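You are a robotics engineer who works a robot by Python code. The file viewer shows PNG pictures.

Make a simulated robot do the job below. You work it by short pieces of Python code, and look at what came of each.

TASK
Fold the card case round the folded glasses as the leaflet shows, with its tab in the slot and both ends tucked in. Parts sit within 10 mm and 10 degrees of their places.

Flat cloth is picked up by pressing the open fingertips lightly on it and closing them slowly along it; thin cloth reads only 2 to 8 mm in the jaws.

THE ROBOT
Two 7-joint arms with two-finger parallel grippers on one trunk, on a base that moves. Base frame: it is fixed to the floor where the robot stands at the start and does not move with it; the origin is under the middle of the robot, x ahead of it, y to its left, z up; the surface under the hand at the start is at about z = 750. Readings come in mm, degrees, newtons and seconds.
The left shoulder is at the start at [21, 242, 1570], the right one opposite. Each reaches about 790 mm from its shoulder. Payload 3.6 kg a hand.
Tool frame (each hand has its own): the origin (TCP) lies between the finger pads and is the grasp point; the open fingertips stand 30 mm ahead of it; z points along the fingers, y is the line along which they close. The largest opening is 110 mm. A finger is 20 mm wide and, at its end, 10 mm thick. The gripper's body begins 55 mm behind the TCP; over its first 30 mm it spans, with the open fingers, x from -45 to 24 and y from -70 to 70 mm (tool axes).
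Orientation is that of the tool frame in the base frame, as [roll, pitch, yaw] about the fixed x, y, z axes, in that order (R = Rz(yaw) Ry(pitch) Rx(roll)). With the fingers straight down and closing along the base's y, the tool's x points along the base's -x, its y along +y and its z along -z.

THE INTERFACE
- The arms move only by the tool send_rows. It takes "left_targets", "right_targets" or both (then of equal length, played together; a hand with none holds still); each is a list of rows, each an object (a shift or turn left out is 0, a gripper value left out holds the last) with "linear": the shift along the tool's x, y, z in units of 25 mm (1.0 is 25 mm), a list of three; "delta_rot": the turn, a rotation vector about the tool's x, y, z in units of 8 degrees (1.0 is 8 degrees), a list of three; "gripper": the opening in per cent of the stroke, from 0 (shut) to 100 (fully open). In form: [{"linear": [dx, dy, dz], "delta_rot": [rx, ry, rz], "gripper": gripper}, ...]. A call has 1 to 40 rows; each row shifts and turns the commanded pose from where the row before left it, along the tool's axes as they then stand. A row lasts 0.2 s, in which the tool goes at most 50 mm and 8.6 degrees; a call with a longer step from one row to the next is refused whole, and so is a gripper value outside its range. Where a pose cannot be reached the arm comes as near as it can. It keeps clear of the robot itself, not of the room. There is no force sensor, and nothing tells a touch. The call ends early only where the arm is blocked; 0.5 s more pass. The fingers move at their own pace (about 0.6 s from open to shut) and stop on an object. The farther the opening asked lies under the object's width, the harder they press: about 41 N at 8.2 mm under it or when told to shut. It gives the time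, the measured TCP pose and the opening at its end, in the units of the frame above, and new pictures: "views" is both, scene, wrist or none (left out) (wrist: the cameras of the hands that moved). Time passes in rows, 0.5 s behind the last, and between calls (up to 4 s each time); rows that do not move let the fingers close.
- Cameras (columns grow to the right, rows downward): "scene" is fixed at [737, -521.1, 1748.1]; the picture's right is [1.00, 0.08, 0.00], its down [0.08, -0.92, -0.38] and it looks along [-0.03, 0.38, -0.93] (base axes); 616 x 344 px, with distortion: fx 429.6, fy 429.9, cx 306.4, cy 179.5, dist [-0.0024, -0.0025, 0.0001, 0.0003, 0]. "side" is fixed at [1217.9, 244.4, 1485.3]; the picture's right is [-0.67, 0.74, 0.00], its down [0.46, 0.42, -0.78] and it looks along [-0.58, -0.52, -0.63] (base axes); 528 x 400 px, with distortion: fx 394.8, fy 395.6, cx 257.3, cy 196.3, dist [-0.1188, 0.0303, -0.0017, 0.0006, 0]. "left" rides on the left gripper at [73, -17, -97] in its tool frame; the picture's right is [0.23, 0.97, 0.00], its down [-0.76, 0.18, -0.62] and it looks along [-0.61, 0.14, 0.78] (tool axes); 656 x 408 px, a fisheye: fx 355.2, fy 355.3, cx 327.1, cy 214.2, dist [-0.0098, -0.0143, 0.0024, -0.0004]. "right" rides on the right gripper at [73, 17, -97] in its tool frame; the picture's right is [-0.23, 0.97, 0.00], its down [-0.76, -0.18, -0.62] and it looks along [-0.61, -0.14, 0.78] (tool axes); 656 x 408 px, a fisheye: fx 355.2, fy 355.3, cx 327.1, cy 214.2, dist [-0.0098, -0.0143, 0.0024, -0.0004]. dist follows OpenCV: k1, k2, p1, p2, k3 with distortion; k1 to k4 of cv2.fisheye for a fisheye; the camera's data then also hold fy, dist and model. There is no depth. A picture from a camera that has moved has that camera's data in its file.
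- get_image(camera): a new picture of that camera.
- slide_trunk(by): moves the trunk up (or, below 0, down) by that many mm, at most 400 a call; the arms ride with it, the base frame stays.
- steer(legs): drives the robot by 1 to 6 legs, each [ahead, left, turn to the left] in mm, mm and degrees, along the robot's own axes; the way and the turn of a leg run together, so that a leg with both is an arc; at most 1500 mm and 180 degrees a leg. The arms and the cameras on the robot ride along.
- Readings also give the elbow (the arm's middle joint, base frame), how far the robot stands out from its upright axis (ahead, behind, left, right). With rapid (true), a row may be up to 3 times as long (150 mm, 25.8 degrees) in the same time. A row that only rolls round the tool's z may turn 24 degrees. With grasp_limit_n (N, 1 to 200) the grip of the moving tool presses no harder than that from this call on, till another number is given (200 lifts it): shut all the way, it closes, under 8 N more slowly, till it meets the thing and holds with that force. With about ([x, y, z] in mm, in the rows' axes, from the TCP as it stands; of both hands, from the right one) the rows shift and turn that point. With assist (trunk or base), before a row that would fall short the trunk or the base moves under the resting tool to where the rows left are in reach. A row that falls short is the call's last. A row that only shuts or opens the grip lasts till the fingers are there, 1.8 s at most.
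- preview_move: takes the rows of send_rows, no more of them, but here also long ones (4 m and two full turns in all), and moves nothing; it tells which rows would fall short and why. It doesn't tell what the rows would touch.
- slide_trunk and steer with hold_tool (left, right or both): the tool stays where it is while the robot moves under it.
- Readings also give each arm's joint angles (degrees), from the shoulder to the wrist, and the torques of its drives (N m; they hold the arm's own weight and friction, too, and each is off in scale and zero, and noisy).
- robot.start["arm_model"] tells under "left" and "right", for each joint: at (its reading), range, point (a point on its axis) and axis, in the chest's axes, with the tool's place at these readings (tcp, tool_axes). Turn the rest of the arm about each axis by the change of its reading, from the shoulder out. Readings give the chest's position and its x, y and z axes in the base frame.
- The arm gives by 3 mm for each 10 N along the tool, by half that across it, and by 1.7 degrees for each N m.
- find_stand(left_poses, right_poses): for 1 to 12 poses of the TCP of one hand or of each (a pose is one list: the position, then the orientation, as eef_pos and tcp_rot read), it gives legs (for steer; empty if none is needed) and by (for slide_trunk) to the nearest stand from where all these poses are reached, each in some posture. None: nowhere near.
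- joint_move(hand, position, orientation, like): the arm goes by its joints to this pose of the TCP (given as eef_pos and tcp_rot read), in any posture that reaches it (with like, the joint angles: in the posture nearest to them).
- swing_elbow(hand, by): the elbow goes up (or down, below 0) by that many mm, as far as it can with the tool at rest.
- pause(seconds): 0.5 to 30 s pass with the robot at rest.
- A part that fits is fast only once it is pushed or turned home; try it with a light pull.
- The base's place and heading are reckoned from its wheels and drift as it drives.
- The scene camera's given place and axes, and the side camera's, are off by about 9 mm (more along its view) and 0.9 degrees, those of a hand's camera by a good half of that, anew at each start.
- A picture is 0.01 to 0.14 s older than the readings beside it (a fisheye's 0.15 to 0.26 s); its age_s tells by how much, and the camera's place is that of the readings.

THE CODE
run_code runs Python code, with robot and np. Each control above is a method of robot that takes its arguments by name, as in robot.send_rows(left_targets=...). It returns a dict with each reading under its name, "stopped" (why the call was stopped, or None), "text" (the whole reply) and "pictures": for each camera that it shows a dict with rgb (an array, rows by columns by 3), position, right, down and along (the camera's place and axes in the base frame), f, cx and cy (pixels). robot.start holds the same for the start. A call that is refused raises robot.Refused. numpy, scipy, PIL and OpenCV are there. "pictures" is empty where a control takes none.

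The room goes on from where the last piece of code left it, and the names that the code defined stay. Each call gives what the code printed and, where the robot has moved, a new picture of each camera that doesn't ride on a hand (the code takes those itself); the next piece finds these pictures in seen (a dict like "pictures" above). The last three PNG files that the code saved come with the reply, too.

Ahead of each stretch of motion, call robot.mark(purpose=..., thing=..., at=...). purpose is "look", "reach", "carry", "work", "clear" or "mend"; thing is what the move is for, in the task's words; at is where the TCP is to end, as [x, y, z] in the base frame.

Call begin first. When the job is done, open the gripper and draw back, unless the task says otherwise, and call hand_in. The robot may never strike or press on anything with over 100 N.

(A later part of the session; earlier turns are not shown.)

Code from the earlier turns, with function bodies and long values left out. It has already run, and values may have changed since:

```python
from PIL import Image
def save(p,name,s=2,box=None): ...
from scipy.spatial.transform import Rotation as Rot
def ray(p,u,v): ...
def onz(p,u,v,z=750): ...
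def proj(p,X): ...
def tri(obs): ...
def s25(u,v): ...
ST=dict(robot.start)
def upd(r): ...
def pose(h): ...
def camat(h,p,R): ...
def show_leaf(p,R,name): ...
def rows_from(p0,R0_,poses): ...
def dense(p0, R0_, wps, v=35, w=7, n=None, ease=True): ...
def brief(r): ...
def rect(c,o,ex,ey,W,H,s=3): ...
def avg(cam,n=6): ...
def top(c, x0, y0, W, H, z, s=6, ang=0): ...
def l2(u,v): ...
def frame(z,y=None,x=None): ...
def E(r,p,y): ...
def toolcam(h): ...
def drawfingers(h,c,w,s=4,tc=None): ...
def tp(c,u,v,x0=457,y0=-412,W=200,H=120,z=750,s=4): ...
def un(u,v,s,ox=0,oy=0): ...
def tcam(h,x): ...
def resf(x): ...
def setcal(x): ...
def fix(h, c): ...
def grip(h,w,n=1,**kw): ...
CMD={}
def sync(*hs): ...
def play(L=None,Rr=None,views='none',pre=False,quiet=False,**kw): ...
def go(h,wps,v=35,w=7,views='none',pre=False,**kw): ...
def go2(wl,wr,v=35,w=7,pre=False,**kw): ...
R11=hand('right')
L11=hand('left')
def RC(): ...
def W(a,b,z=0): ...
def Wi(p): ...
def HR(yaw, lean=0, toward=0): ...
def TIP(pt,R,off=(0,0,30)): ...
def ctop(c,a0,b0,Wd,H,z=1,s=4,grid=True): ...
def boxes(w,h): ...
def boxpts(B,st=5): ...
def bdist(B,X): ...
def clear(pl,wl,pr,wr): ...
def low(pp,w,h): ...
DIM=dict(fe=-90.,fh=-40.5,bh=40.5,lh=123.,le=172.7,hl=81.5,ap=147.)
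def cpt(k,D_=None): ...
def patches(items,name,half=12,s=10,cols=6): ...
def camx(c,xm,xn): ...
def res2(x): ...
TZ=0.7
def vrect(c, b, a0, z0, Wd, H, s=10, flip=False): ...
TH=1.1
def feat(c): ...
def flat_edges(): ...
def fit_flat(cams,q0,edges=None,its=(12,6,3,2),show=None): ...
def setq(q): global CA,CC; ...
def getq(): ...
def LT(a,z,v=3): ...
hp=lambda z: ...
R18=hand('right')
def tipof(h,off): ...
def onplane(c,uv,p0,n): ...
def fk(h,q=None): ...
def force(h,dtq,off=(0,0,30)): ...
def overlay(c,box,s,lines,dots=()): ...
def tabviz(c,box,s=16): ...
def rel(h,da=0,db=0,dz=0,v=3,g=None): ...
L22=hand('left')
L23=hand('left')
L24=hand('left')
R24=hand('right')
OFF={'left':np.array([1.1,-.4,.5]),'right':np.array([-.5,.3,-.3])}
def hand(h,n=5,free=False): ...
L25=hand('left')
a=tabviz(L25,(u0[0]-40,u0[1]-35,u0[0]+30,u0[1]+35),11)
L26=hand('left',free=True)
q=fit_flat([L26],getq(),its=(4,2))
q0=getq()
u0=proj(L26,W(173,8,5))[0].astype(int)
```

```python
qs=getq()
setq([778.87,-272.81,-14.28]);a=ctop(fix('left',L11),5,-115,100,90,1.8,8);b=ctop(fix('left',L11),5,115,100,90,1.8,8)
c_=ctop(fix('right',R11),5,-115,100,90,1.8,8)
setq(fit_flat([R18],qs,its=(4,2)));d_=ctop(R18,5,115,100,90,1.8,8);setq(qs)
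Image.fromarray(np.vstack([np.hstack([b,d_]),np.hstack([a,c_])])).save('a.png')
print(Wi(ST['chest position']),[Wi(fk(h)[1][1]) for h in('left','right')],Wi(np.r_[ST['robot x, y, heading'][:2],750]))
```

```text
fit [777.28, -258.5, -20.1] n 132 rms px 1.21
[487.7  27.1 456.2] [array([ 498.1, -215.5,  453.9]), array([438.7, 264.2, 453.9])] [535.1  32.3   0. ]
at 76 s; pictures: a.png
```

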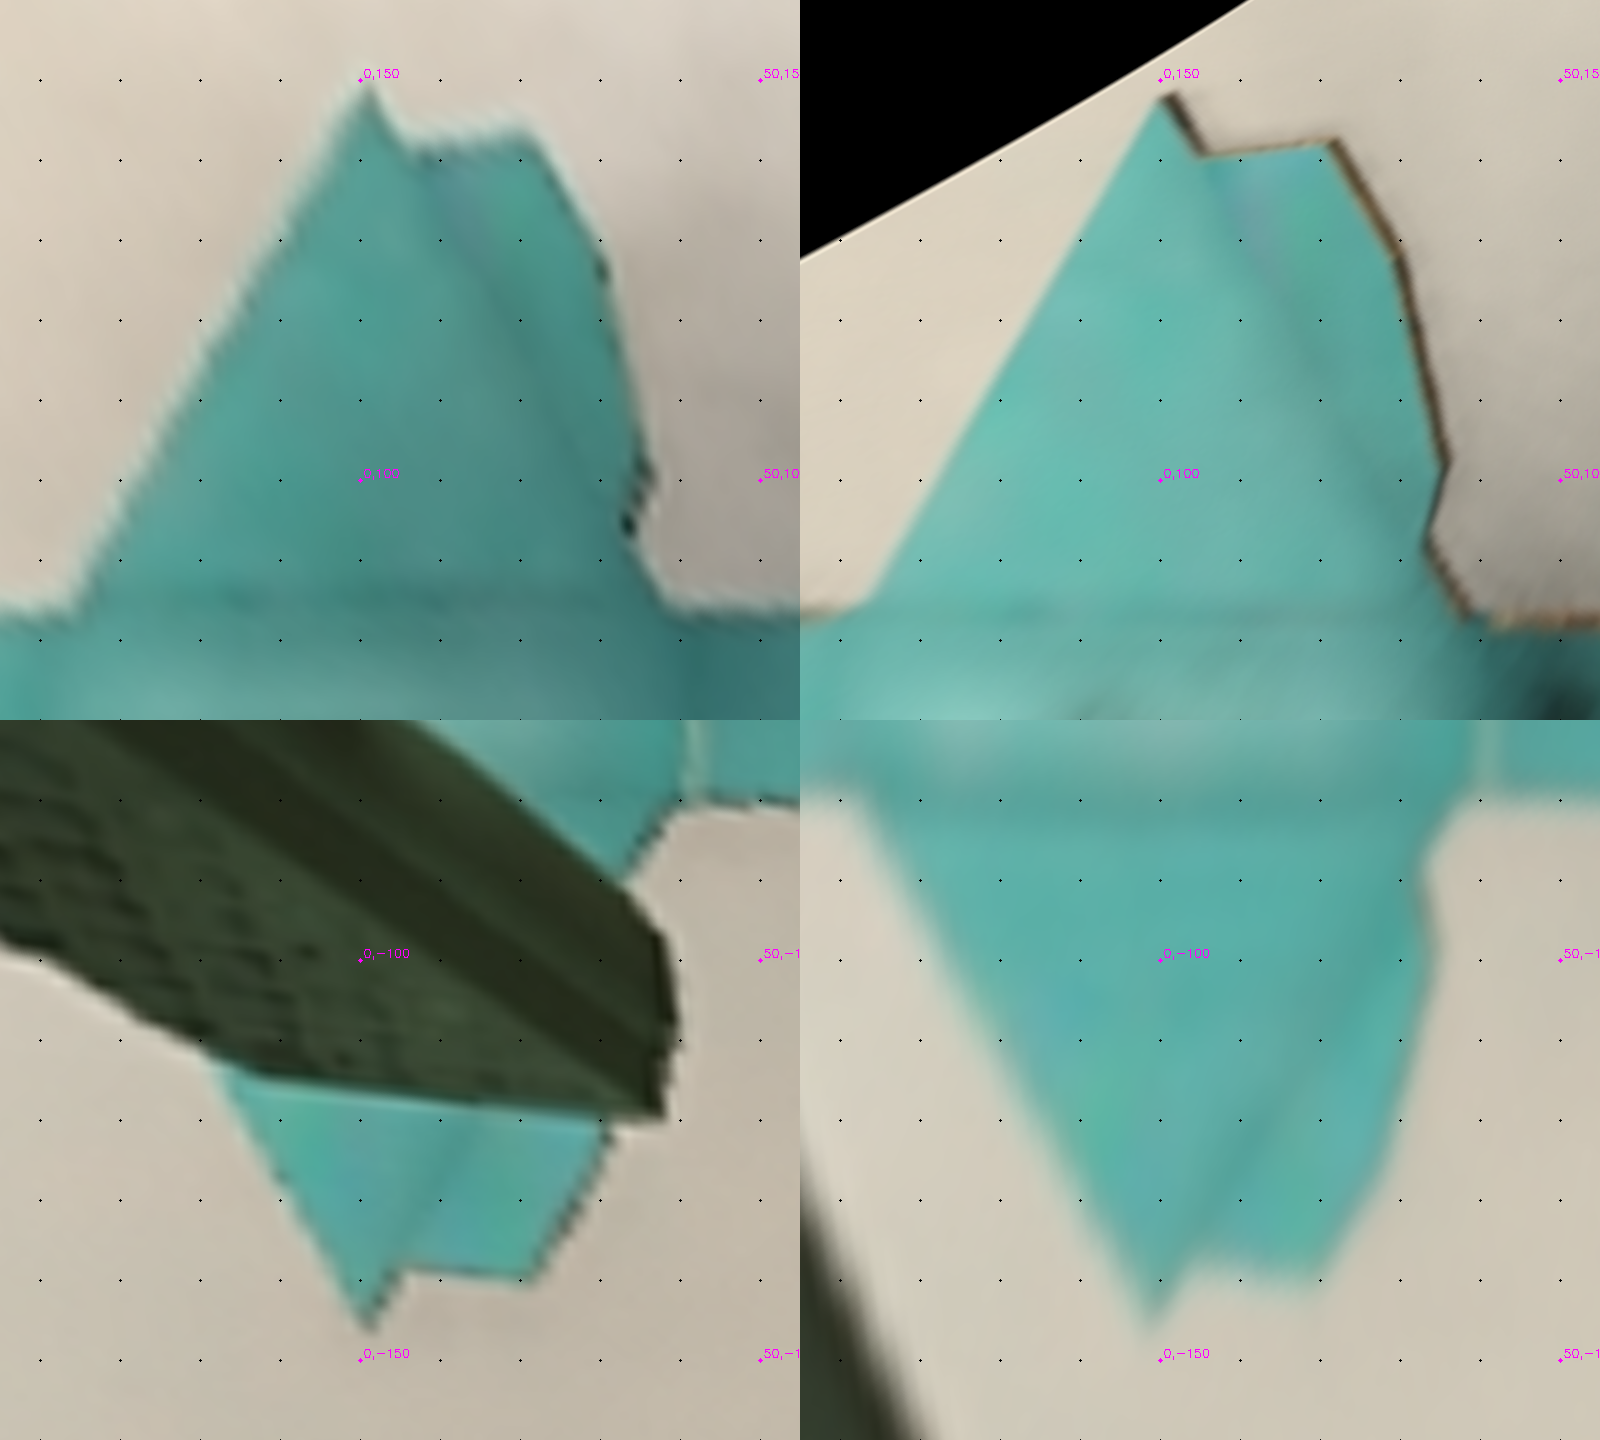

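```python
robot.mark(purpose='reach',thing='left end flap of the card case',at=W(-17,-100,40).tolist())
r=go2([rel('left',0,-50,35,20)],[rel('right',0,0,12,6),rel('right',10,0,30,12,40)])
R27=hand('right',free=True);L27=hand('left',free=True)
q=fit_flat([R27,L27],getq(),its=(4,2));setq(q)
Image.fromarray(np.hstack([vrect(R27,15.3,175,5,40,40,16),vrect(R27,11.3,175,5,40,40,16)])).save('a.png');save(R27,'r.png')
print(R27['raw'][0]-CMD['right'][0],L27['raw'][0]-CMD['left'][0])
```

```text
t77.4 left [ 939.1 -382.1  834.6] [-179.9, 21.9, -21.0] g 0.1 err [ 1.  -0.2  1.5] [ 0.1 -0.1 -0.1] 
    q [46.2, 24.8, -81.5, 122.9, 62.0, -120.4, 120.2] tq [12.99, -1.46, 6.02, 5.38, -0.42, -0.27, 0.0]
t77.4 right [ 902.7 -219.7  807. ] [-179.6, 34.9, 69.3] g 54.1 err [-1.4 -0.8 -0. ] [ 0.2  0.3 -0. ] 
    q [31.1, 34.5, -47.1, 103.4, 84.3, -78.3, -18.7] tq [10.25, 3.32, 5.13, 4.77, 0.2, 0.55, -0.13]
fit [777.61, -256.06, -20.89] n 203 rms px 1.13
[-0.5 -1.5  1. ] [0.9 1.  1.9]
at 78 s; pictures: scene, side, a.png, r.png
```

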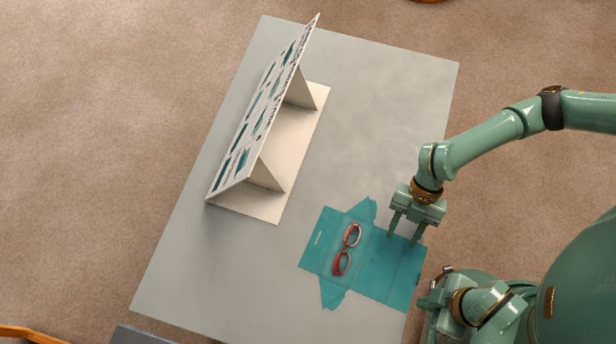

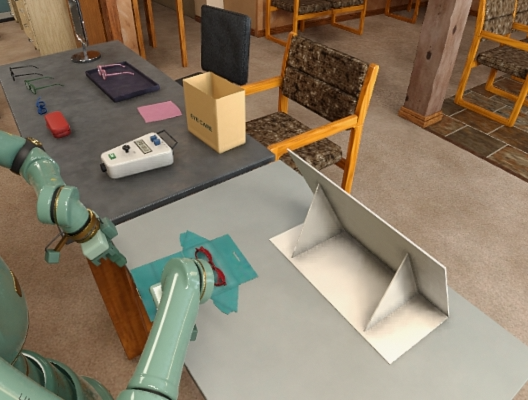

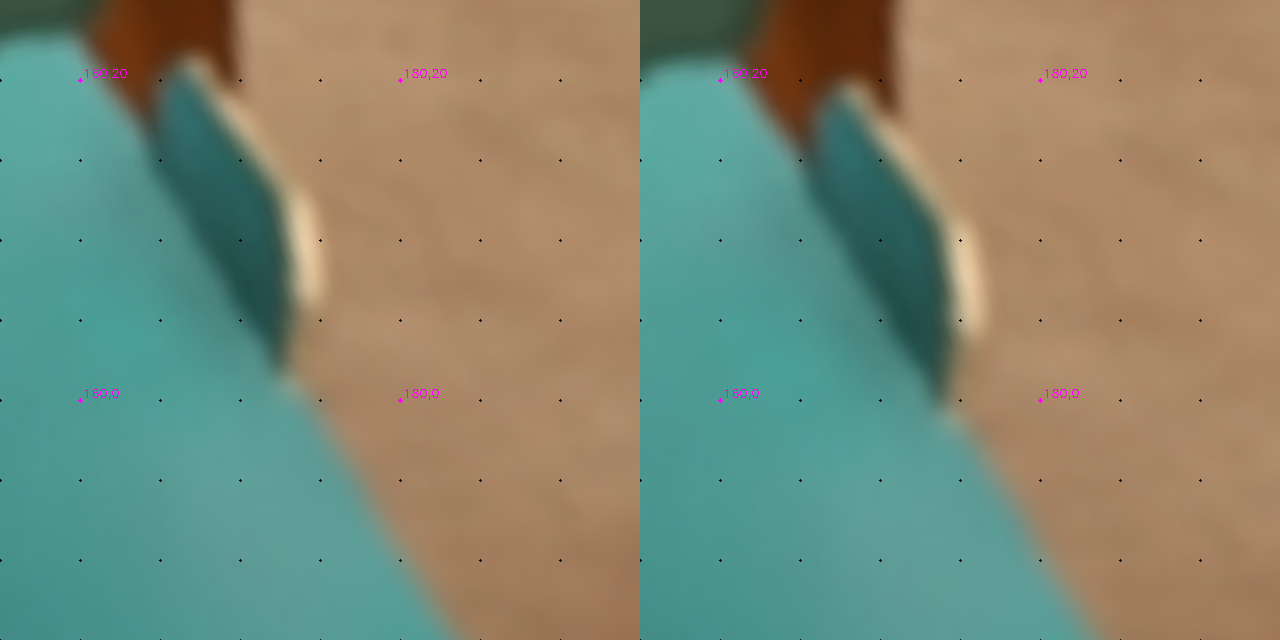

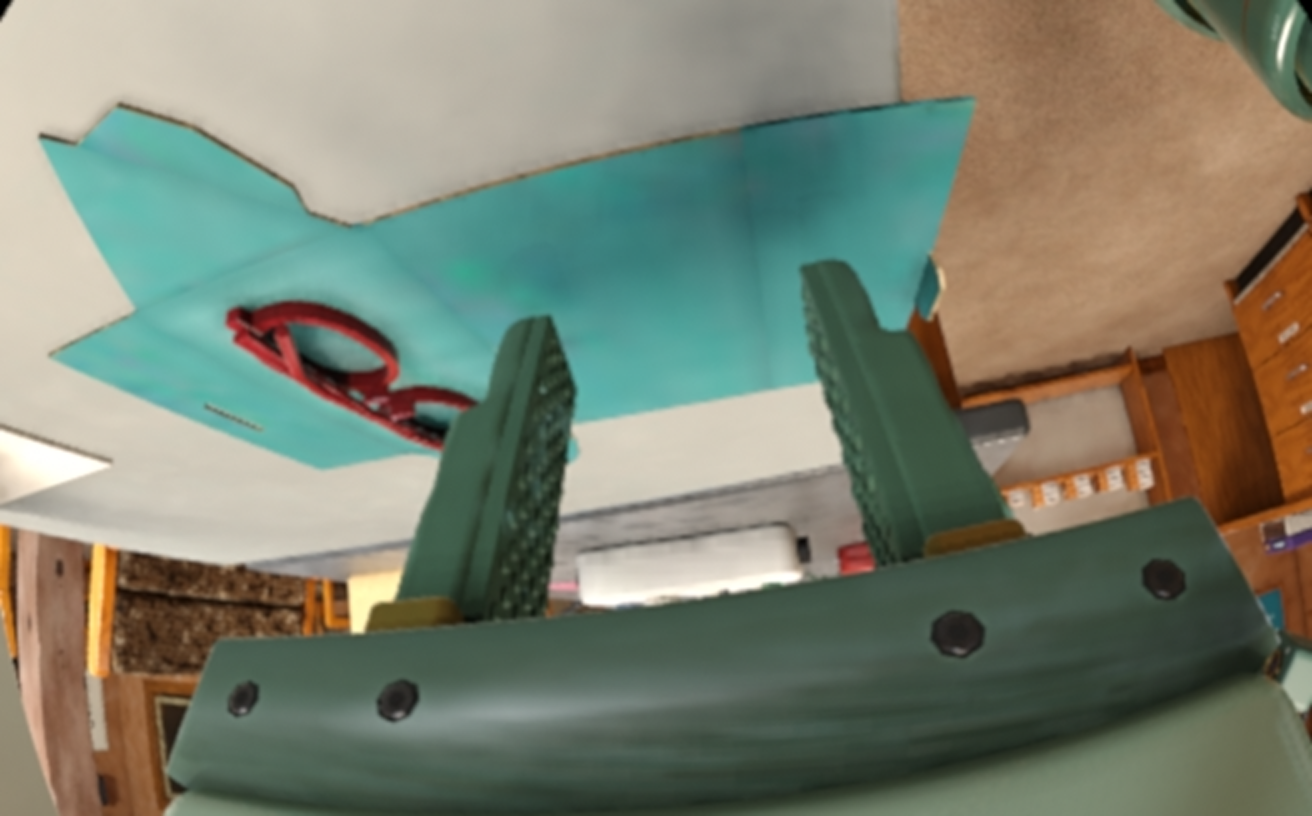

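```python
CMD['left']=(CMD['left'][0]+(1.4,-.4,1.7),CMD['left'][1]);OFF['left']=np.zeros(3)
CMD['right']=(CMD['right'][0]+(-.7,-.6,.3),CMD['right'][1]);OFF['right']=np.zeros(3)
RH=HR(90,35,90);RT=HR(0,14,0)
def LT(a,z,v=3): return (TIP((a,-3,z),RT,(-10,0,30)),RT,None,v)
hp=lambda z:TIP((82.5,70,z),RH,(10,0,30))
print(clear(LT(164,3)[:2],0,(hp(1),RH),55))
robot.mark(purpose='mend',thing='tab of the card case',at=LT(166,4.5)[0].tolist())
r=go2([LT(184,22,20),LT(180,7,8)],[(hp(10),RH,None,14),(hp(-2.8),RH,None,5)])
r=go('left',[LT(171.5,6.5,3.5),LT(166.5,4.6,2.5)])
R28=hand('right');q0=getq();q=fit_flat([R28],getq(),its=(4,2));setq(q)
Image.fromarray(np.hstack([vrect(R28,15.3,172,5,40,40,18),vrect(R28,11.3,172,5,40,40,18)])).save('a.png');print(tipof('left',(-10,0,30)))
```

```text
[  7.  22.  65. 104.  63.  41. 115. 102.]
t79.6 left [ 961.5 -329.7  784. ] [179.9, 13.8, -21.0] g 0.1 err [ 0.9 -0.6  0.3] [-0.2 -0.2 -0.1] 
    q [45.0, 13.7, -83.3, 106.5, 63.5, -114.9, 116.5] tq [13.17, -2.46, 6.12, 5.79, -0.17, 0.04, -0.08]
t79.6 right [ 882.6 -211.6  781. ] [-179.7, 35.2, 69.3] g 40.3 err [-0.3  0.1  3.5] [-0.1  0.3  0. ] 
    q [32.3, 31.3, -46.9, 94.2, 85.4, -76.0, -26.3] tq [9.04, 4.0, 3.37, 2.3, -0.38, -0.15, -0.11]
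t80.9 left [ 949.3 -326.1  781.2] [179.9, 13.7, -20.9] g 0.1 err [ 1.4 -1.8 -0.1] [-0.2 -0.2  0. ] 
    q [45.8, 13.2, -82.5, 104.0, 63.3, -112.8, 114.0] tq [14.37, -3.03, 6.51, 5.51, -0.59, -0.15, -0.07]
fit [778.49, -256.08, -20.52] n 82 rms px 1.49
[167.7  -5.6   4.4]
at 81 s; pictures: scene, side, a.png
```

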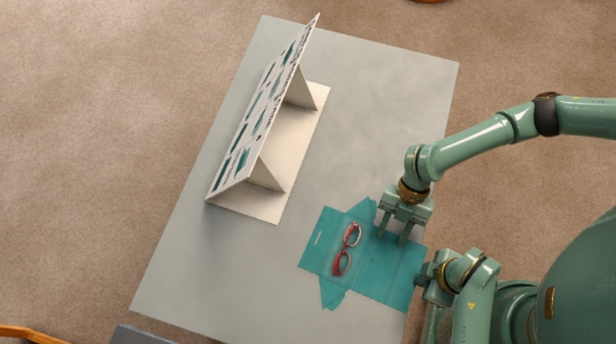

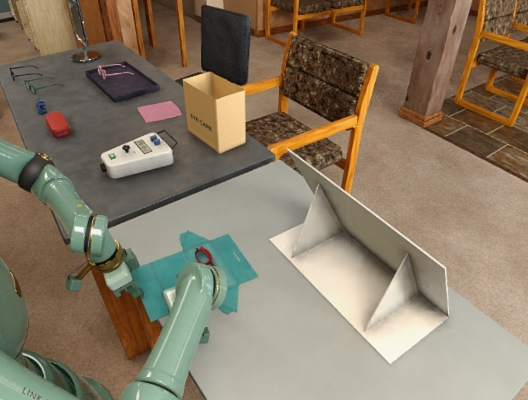

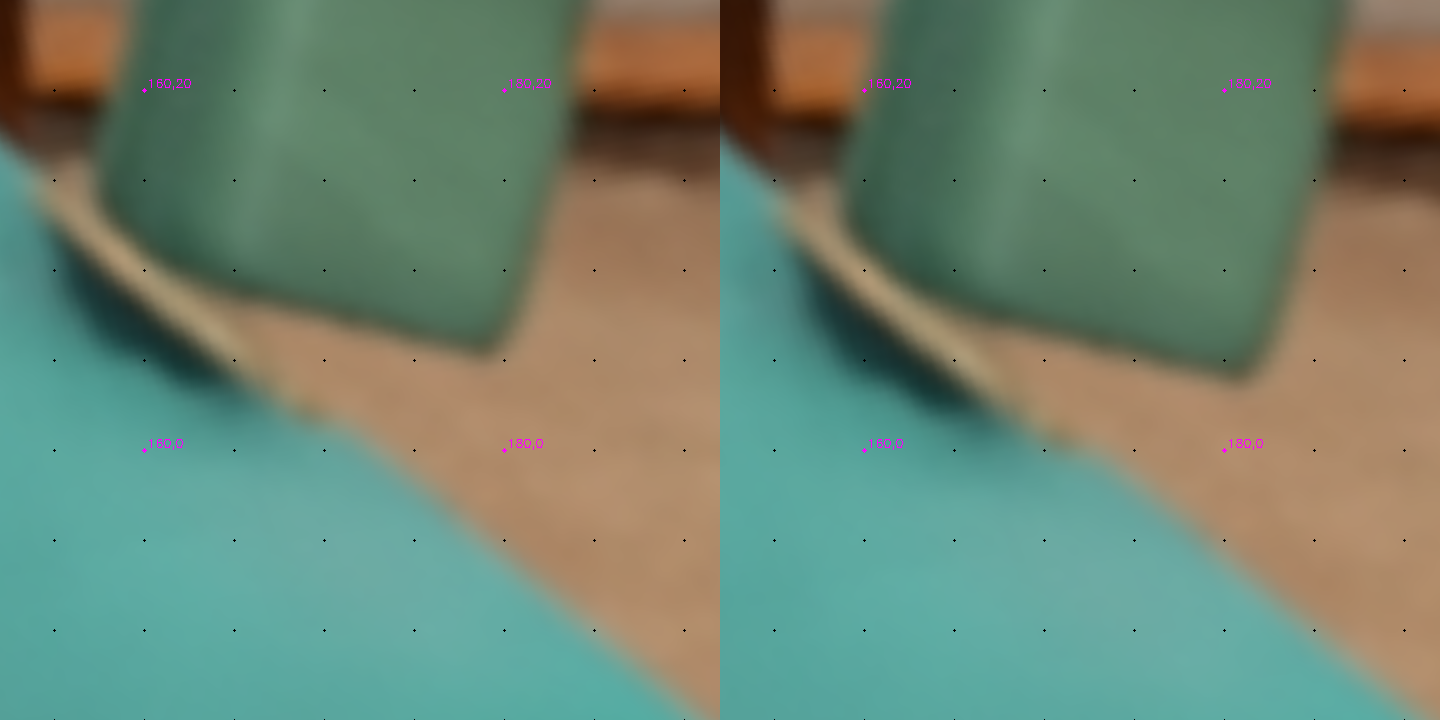

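```python
r=go('left',[rel('left',-1.2,0,-2,2)])
R29=hand('right');a=vrect(R29,15.3,172,5,40,40,18)
r=go('left',[rel('left',3,0,6,5),rel('left',8,-15,28,15)])
R30=hand('right');b=vrect(R30,15.3,172,5,40,40,18)
Image.fromarray(np.hstack([a,b])).save('a.png')
```

```text
t81.5 left [ 947.8 -324.7  779.6] [180.0, 13.8, -20.9] g 0.1 err [ 1.  -0.8  0.3] [-0.1 -0.2 -0. ] 
    q [45.8, 13.1, -82.5, 103.5, 63.0, -112.2, 113.5] tq [13.61, -2.57, 6.42, 4.36, -0.74, -0.19, -0.08]
t82.8 left [ 948.1 -342.1  807.5] [180.0, 14.1, -21.0] g 0.1 err [-0.9 -1.4  0.2] [ 0.   0.1 -0.1] 
    q [46.6, 16.3, -80.9, 110.8, 68.0, -118.5, 117.6] tq [13.57, -2.76, 6.15, 5.34, -0.19, -0.14, -0.06]
at 83 s; pictures: scene, side, a.png
```

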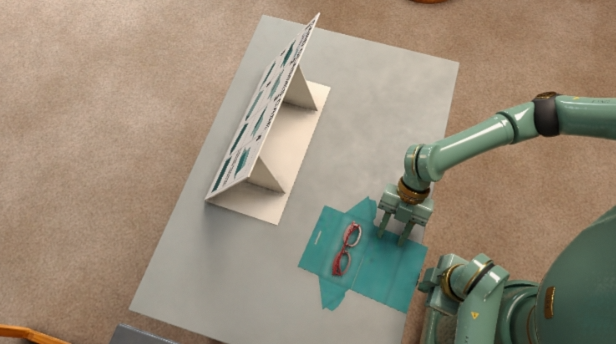

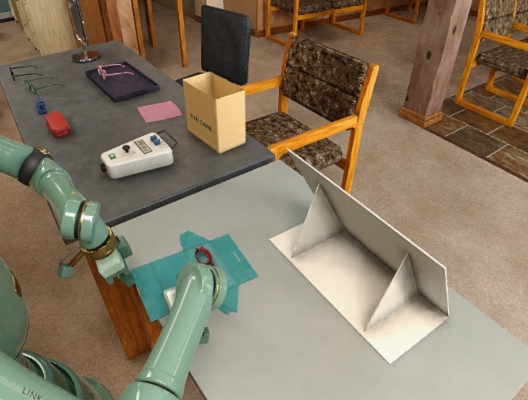

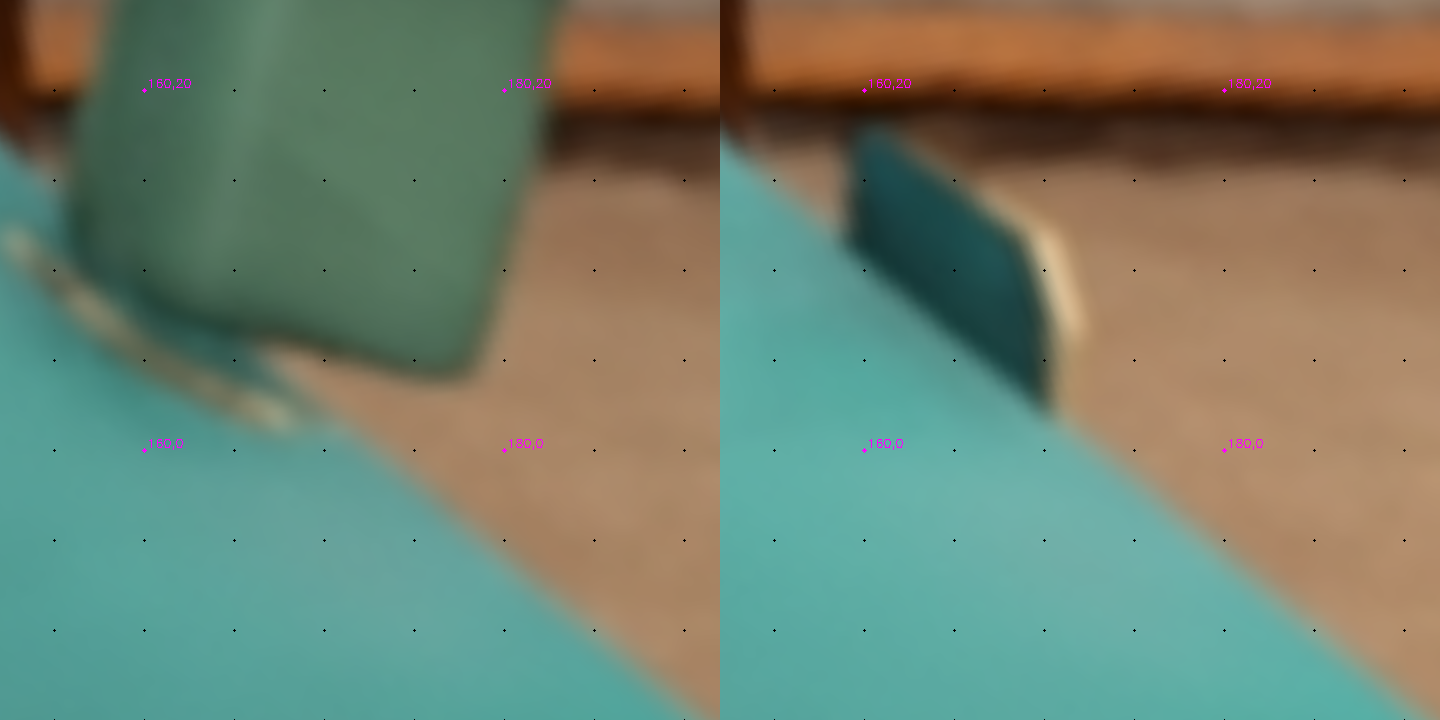

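```python
robot.mark(purpose='reach',thing='left end flap of the card case',at=W(-17,-100,40).tolist())
setq([777.5,-256.0,-20.8])
r=go2([rel('left',0,-50,35,20)],[rel('right',0,0,12,6),rel('right',0,0,50,20,0)])
b0=np.array(ST['robot x, y, heading']);cm0=dict(CMD)
r=upd(robot.steer(legs=[[70,0,0]]));print(r['text']);b1=np.array(ST['robot x, y, heading'])
dR=Rot.from_euler('z',b1[2]-b0[2],degrees=True)
for h in CMD:
    p=dR.apply(cm0[h][0]-np.r_[b0[:2],0])+np.r_[b1[:2],0];CMD[h]=((p+pose(h)[0])/2,Rot.concatenate([dR*cm0[h][1],pose(h)[1]]).mean());print(p-pose(h)[0])
R31=hand('right',free=True);L31=hand('left',free=True)
for cs in([R31],[L31],[R31,L31]): q=fit_flat(cs,getq(),its=(6,3,2))
setq(q)
Image.fromarray(np.hstack([ctop(c,50,0,300,320,1.8,2.6) for c in(R31,L31)])).save('b.png')
```

```text
t84.5 left [ 930.1 -389.4  841.1] [180.0, 14.0, -21.0] g 0.1 err [-1.2 -1.9 -1.2] [-0.   0.  -0.1] 
    q [49.0, 25.3, -77.5, 120.9, 75.4, -122.4, 118.7] tq [13.47, -0.43, 6.65, 5.05, -0.33, -0.01, -0.09]
t84.5 right [ 882.5 -211.5  827.5] [-179.8, 34.7, 69.1] g 15.0 err [-0.4  0.2 -0. ] [ 0.3  0.  -0.1] 
    q [35.0, 33.8, -46.3, 101.8, 88.2, -81.9, -17.4] tq [11.57, 3.04, 4.86, 4.46, 0.19, 0.33, -0.16]
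t: 86.3
left_eef_pos: [862.3, -374.0, 841.9]
left_tcp_rot: [180.0, 14.0, -20.9]
left_gripper_width: 0.1
left_joint angles: [49.0, 25.3, -77.5, 120.9, 75.5, -122.4, 118.7]
left_joint torques: [13.12, -0.7, 6.36, 5.41, -0.41, -0.1, -0.02]
left_elbow: [881.8, -673.6, 988.2]
right_eef_pos: [815.5, -195.9, 828.4]
right_tcp_rot: [-179.9, 34.8, 69.2]
right_gripper_width: 0.0
right_joint angles: [35.1, 33.9, -46.3, 101.9, 88.3, -82.0, -17.3]
right_joint torques: [10.83, 2.59, 5.17, 4.62, 0.18, 0.48, -0.18]
right_elbow: [1114.2, 38.7, 970.6]
trunk travel left (down, up): [-319.0, 444.0]
robot x, y, heading: [1222.7, -406.0, 166.4]
stands out: [496.0, 316.0, 412.0, 476.0]
chest position: [1174.9, -388.9, 1206.1]
chest axes: [[-0.9627, 0.2368, -0.1309], [-0.2388, -0.9711, 0.0001], [-0.1271, 0.0314, 0.9914]]
[ 3.2 -5.4  0.4]
[ 0.3 -8.  -0.9]
fit [778.2, -259.39, -20.48] n 153 rms px 0.4
fit [777.44, -257.93, -20.7] n 158 rms px 0.16
fit [778.36, -258.89, -20.45] n 320 rms px 0.45
at 86 s; pictures: scene, side, b.png
```

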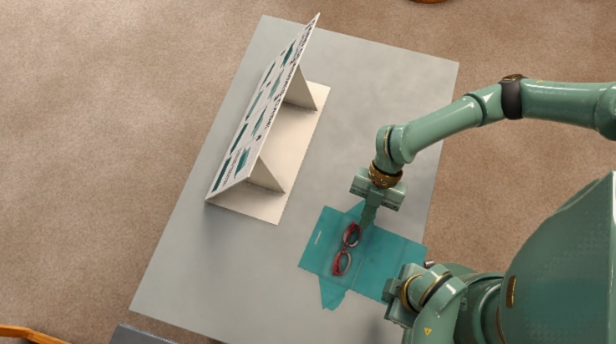

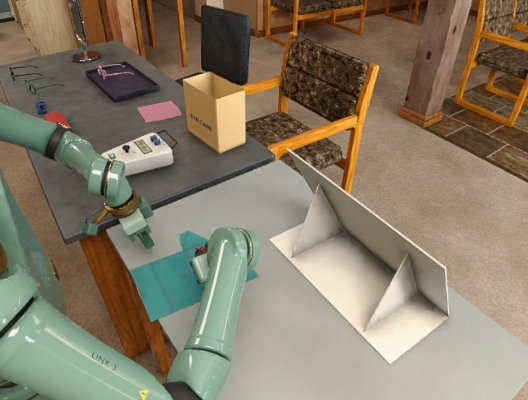

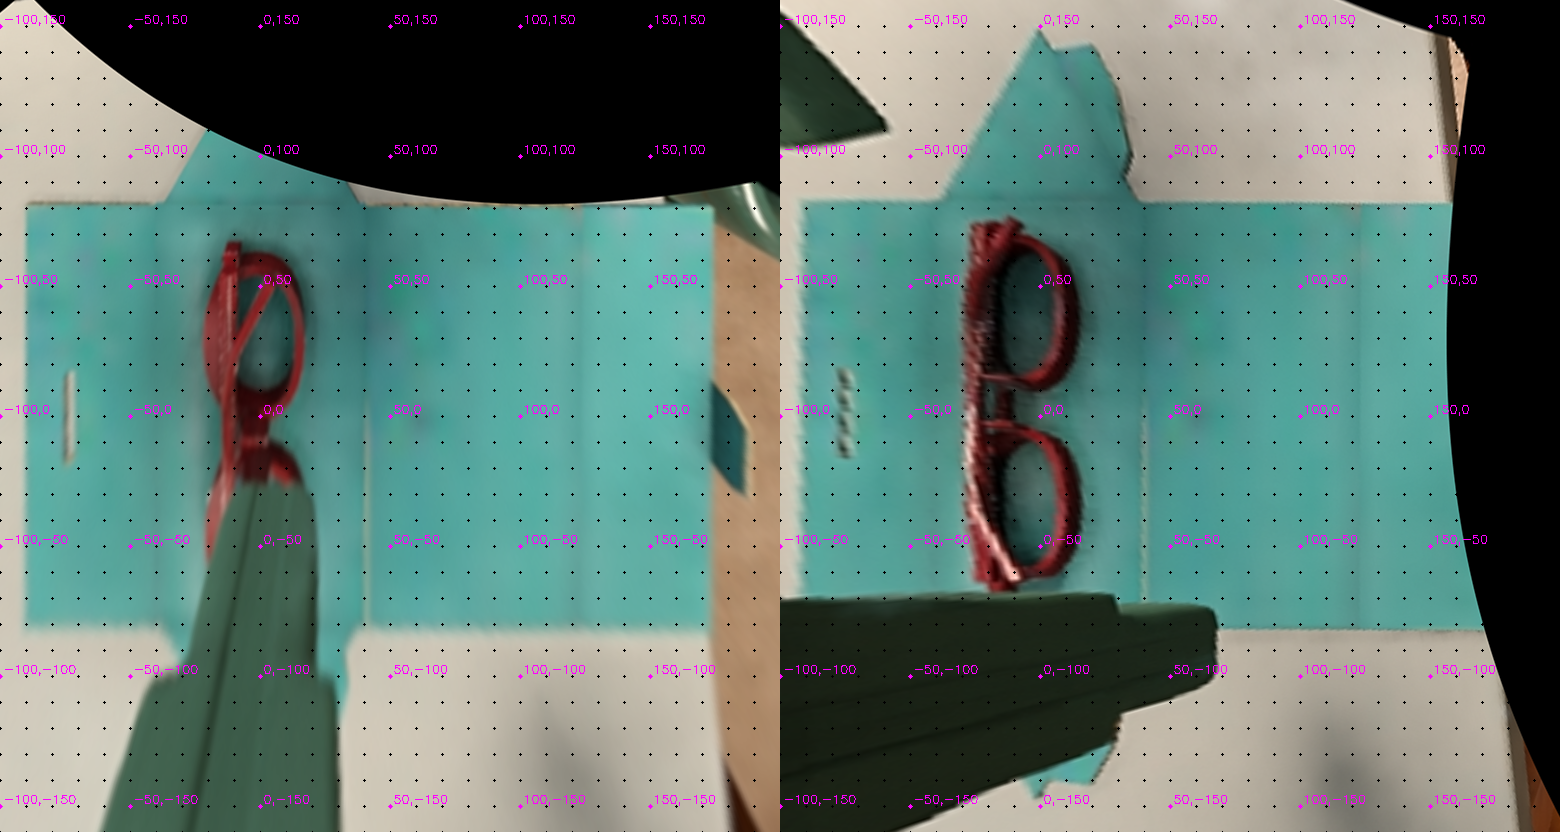

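```python
R31=hand('right');L31=hand('left')
CMD['left']=L31['tp'];CMD['right']=R31['tp']
for cs in([R31],[L31],[R31,L31]): q=fit_flat(cs,getq(),its=(6,3,2))
setq(q)
def ear(sg,s,n,z): return (0.5*s+0.866*n,sg*(DIM['ap']-0.866*s+0.5*n),z)
def eari(sg,p):
    a,b=p[0],sg*p[1]-DIM['ap'];return np.array([0.5*a-0.866*b,0.866*a+0.5*b,p[2]])
def EH(sg,lean=45): return HR(-sg*60,lean,-sg*60)
def EP(sg,lean=12,roll=1.0):
    nd=np.radians(sg*30);ax=RC().apply([-np.sin(nd),np.cos(nd),0])
    return Rot.from_rotvec(ax*roll,degrees=True)*HR(sg*120,lean,sg*120)
def ehold(sg,z,s=31,n=-27,g=0,v=20): R=EH(sg);return (TIP(ear(sg,s,n,z),R,(10,0,30)),R,g,v)
def epush(sg,n,z,s=21,g=110,v=3): R=EP(sg);return (TIP(ear(sg,s,n,z),R,(10,sg*55,30)),R,g,v)
sg=-1
for n,z in((22,0.7),(15,.7),(5,14),(0,9),(-10,5)): print(n,z,clear(epush(sg,n,z)[:2],110,ehold(sg,1.8)[:2],0))
print(low(ehold(sg,1.8)[:2],0,'right'),low(epush(sg,15,.7)[:2],110,'left'))
wl=[(epush(sg,30,45)[0]+RC().apply([0,-15,0]),EP(sg),110,35),epush(sg,21,6,v=15)]
wr=[ehold(sg,45,s=80,n=-30,v=30),ehold(sg,22,v=25),ehold(sg,6,v=10)]
a=dense(*CMD['left'],wl,30,7.5);b=dense(*CMD['right'],wr,30,n=len(a)-3);b=[(*CMD['right'],0)]*3+b
print([int(clear(x[:2],110,y[:2],0).min()) for x,y in zip(a,b)])
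print([min(low(y[:2],0,'right')[3:]) for y in b],[Wi(y[0]+y[1].apply((10,0,30))) for y in b])
play(a,b,pre=True)
```

```text
fit [778.07, -257.55, -20.53] n 142 rms px 0.44
fit [777.2, -256.25, -20.72] n 158 rms px 0.15
fit [778.18, -257.17, -20.49] n 305 rms px 0.45
22 0.7 [ 0. 18. 58. 90. 39. 27. 49. 27.]
15 0.7 [ 0. 18. 58. 90. 32. 24. 42. 27.]
5 14 [ 2. 17. 55. 97. 22. 14. 32. 32.]
0 9 [ 0. 18. 56. 94. 17.  9. 27. 27.]
-10 5 [ 0. 18. 57. 92.  7.  0. 17. 17.]
[52.0, 65.4, 92.3, 17.4, 1.8, 16.6, 1.8, 16.6] [80.7, 107.7, 150.8, 91.8, 2.6, 23.9, 0.5, 21.7]
[73, 73, 75, 70, 58, 48, 39, 31, 25, 18, 11, 5, 2, 5, 8, 12, 17, 13, 5, 0, 0]
[47.7, 47.7, 47.7, 47.5, 47.1, 46.7, 46.4, 46.1, 45.8, 45.6, 45.4, 45.1, 43.3, 38.2, 33.0, 27.8, 22.6, 17.7, 12.8, 8.0, 6.0] [array([13.6, 61.2, 47.7]), array([13.6, 61.2, 47.7]), array([13.6, 61.2, 47.7]), array([13.7, 54.4, 47.5]), array([13.8, 40.7, 47.2]), array([13.9, 27. , 46.8]), array([14. , 13.4, 46.5]), array([14. , -0.1, 46.2]), array([ 14.1, -13.6,  46. ]), array([ 14.1, -27.1,  45.7]), array([ 14.1, -40.5,  45.4]), array([ 14. , -53.8,  45.2]), array([ 12.4, -66.1,  43.3]), array([  7.5, -75.9,  38.2]), array([  2.6, -85.8,  33. ]), array([ -2.4, -95.7,  27.8]), array([  -7.3, -105.6,   22.6]), array([  -7.9, -106.8,   17.7]), array([  -7.9, -106.8,   12.8]), array([  -7.9, -106.8,    8. ]), array([  -7.9, -106.8,    6. ])]
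PRE: every row is in reach
at 86 s; pictures: scene, side
```

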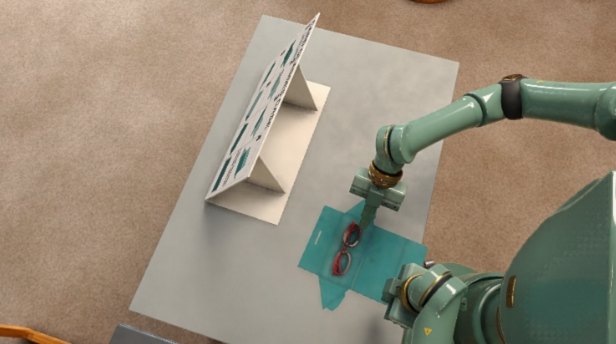

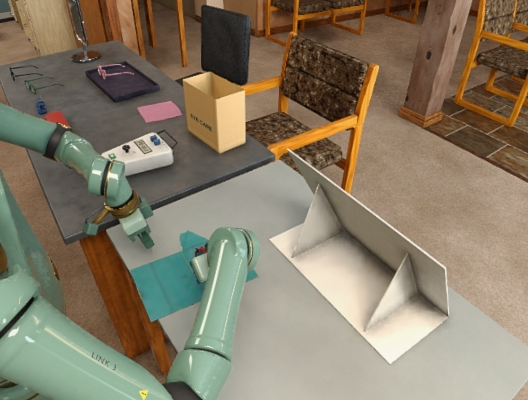

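```python
PL=20;HL=45;HS=36;HN=-29;PS=24
def ehold(sg,z,s=None,n=None,g=0,v=20): R=EH(sg,HL);return (TIP(ear(sg,s or HS,n or HN,z),R,(10,0,30)),R,g,v)
def epush(sg,n,z,s=None,g=110,v=3): R=EP(sg,PL);return (TIP(ear(sg,s or PS,n,z),R,(10,sg*55,30)),R,g,v)
for PL,HL,HS,PS in((20,45,36,24),(22,45,36,24),(18,47,38,23),(22,47,36,24)):
    print(PL,HL,HS,PS,[clear(epush(sg,n,z)[:2],110,ehold(sg,1.8)[:2],0).tolist() for n,z in((15,.7),(-10,5))],low(ehold(sg,1.8)[:2],0,'right')[3],ear(sg,HS,HN,0))
PL,HL,HS,PS=22,46,36,24
wl=[(epush(sg,30,45)[0]+RC().apply([0,-25,0]),EP(sg,PL),110,35),epush(sg,21,6,v=15)]
wr=[ehold(sg,45,s=85,n=-30,v=30),ehold(sg,22,v=25),ehold(sg,6,v=10)]
a=dense(*CMD['left'],wl,30,7.5);b=dense(*CMD['right'],wr,30,n=len(a)-5);b=[(*CMD['right'],0)]*5+b
print([int(clear(x[:2],110,y[:2],0).min()) for x,y in zip(a,b)])
play(a,b,pre=True)
```

```text
20 45 36 24 [[11.0, 36.0, 76.0, 106.0, 34.0, 27.0, 44.0, 41.0], [11.0, 34.0, 75.0, 107.0, 9.0, 2.0, 19.0, 20.0]] 17.4 (-7.114000000000001, -101.474, 0)
22 45 36 24 [[14.0, 39.0, 81.0, 109.0, 34.0, 27.0, 44.0, 44.0], [14.0, 38.0, 80.0, 108.0, 9.0, 2.0, 19.0, 20.0]] 17.4 (-7.114000000000001, -101.474, 0)
18 47 38 23 [[14.0, 39.0, 79.0, 108.0, 34.0, 27.0, 44.0, 43.0], [14.0, 38.0, 78.0, 110.0, 9.0, 4.0, 19.0, 20.0]] 12.4 (-6.114000000000001, -99.742, 0)
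22 47 36 24 [[18.0, 42.0, 85.0, 110.0, 34.0, 27.0, 44.0, 45.0], [18.0, 41.0, 84.0, 108.0, 9.0, 3.0, 19.0, 20.0]] 12.4 (-7.114000000000001, -101.474, 0)
[74, 76, 79, 83, 89, 87, 78, 70, 63, 57, 51, 46, 42, 40, 39, 34, 31, 29, 26, 19, 16]
PRE: every row is in reach
at 86 s; pictures: scene, side
```

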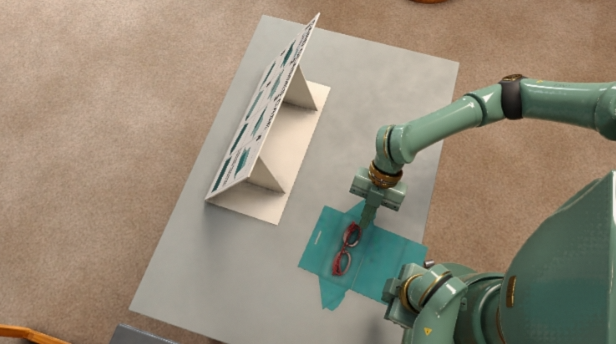

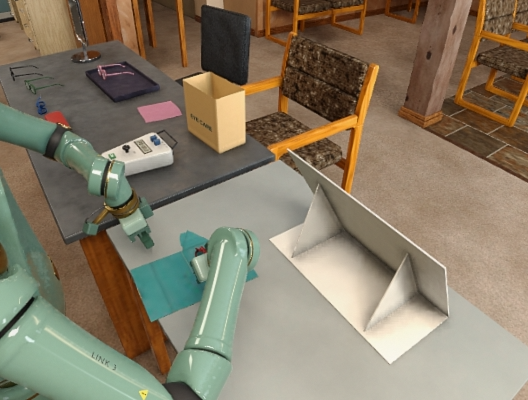

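```python
robot.mark(purpose='reach',thing='ear of the left end flap',at=wl[-1][0].tolist())
r=play(a,b)
R32=hand('right',free=True);L32=hand('left',free=True)
print(R32['raw'][0]-CMD['right'][0],L32['raw'][0]-CMD['left'][0])
save(L32,'l.png');save(R32,'r.png')
for cs in([R32],[L32]): q=fit_flat(cs,getq(),its=(4,2))
def earpoly(sg,th=0,zz=TZ+TH/2):
    return [W(*ear(sg,s,n*np.cos(np.radians(th)),zz+n*np.sin(np.radians(th)))) for s,n in((9,0),(15.8,15),(32.4,15),(57.3,7.4),(64.5,0),(9,0))]
def tripoly(sg,z=TZ+TH): return [W(-37.8,sg*81.7,z),W(0,sg*DIM['ap'],z),W(37.8,sg*81.7,z)]
def zoomat(c,X,hw,hh,s,lines=(),dots=()):
    u=proj(c,X)[0].astype(int);x0=int(np.clip(u[0]-hw,0,c['rgb'].shape[1]-2*hw));y0=int(np.clip(u[1]-hh,0,c['rgb'].shape[0]-2*hh))
    return overlay(c,np.array([x0,y0,x0+2*hw,y0+2*hh]),s,lines,dots)
Image.fromarray(zoomat(L32,W(*ear(sg,28,5,2)),110,70,7,[(earpoly(sg,0,TZ+TH),(255,0,0)),(tripoly(sg),(255,0,0))])).save('a.png')
```

```text
t90.9 left [ 721.6 -356.2  787.5] [178.9, 22.0, -140.7] g 110.1 err [-0.8 -1.  -1. ] [0.  0.  0.2] 
    q [59.1, 18.3, -68.5, 66.2, 104.4, -94.3, -58.6] tq [20.57, 0.03, 6.81, 4.62, 0.38, 0.31, 0.01]
t90.9 right [ 746.1 -340.3  785.2] [-179.7, 45.8, 39.7] g 0.0 err [-1.2  0.1  1.2] [ 0.3 -0.  -0. ] 
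    q [27.1, 7.4, -48.1, 88.0, 40.3, -58.6, 8.0] tq [9.86, -2.59, 2.61, 6.28, 0.05, 0.53, -0.17]
[-0.3  0.7  1.4] [ 1.5 -0.2 -0.4]
fit [780.67, -257.73, -21.42] n 82 rms px 0.28
fit [778.12, -257.15, -21.29] n 92 rms px 0.49
at 91 s; pictures: scene, side, l.png, r.png, a.png
```

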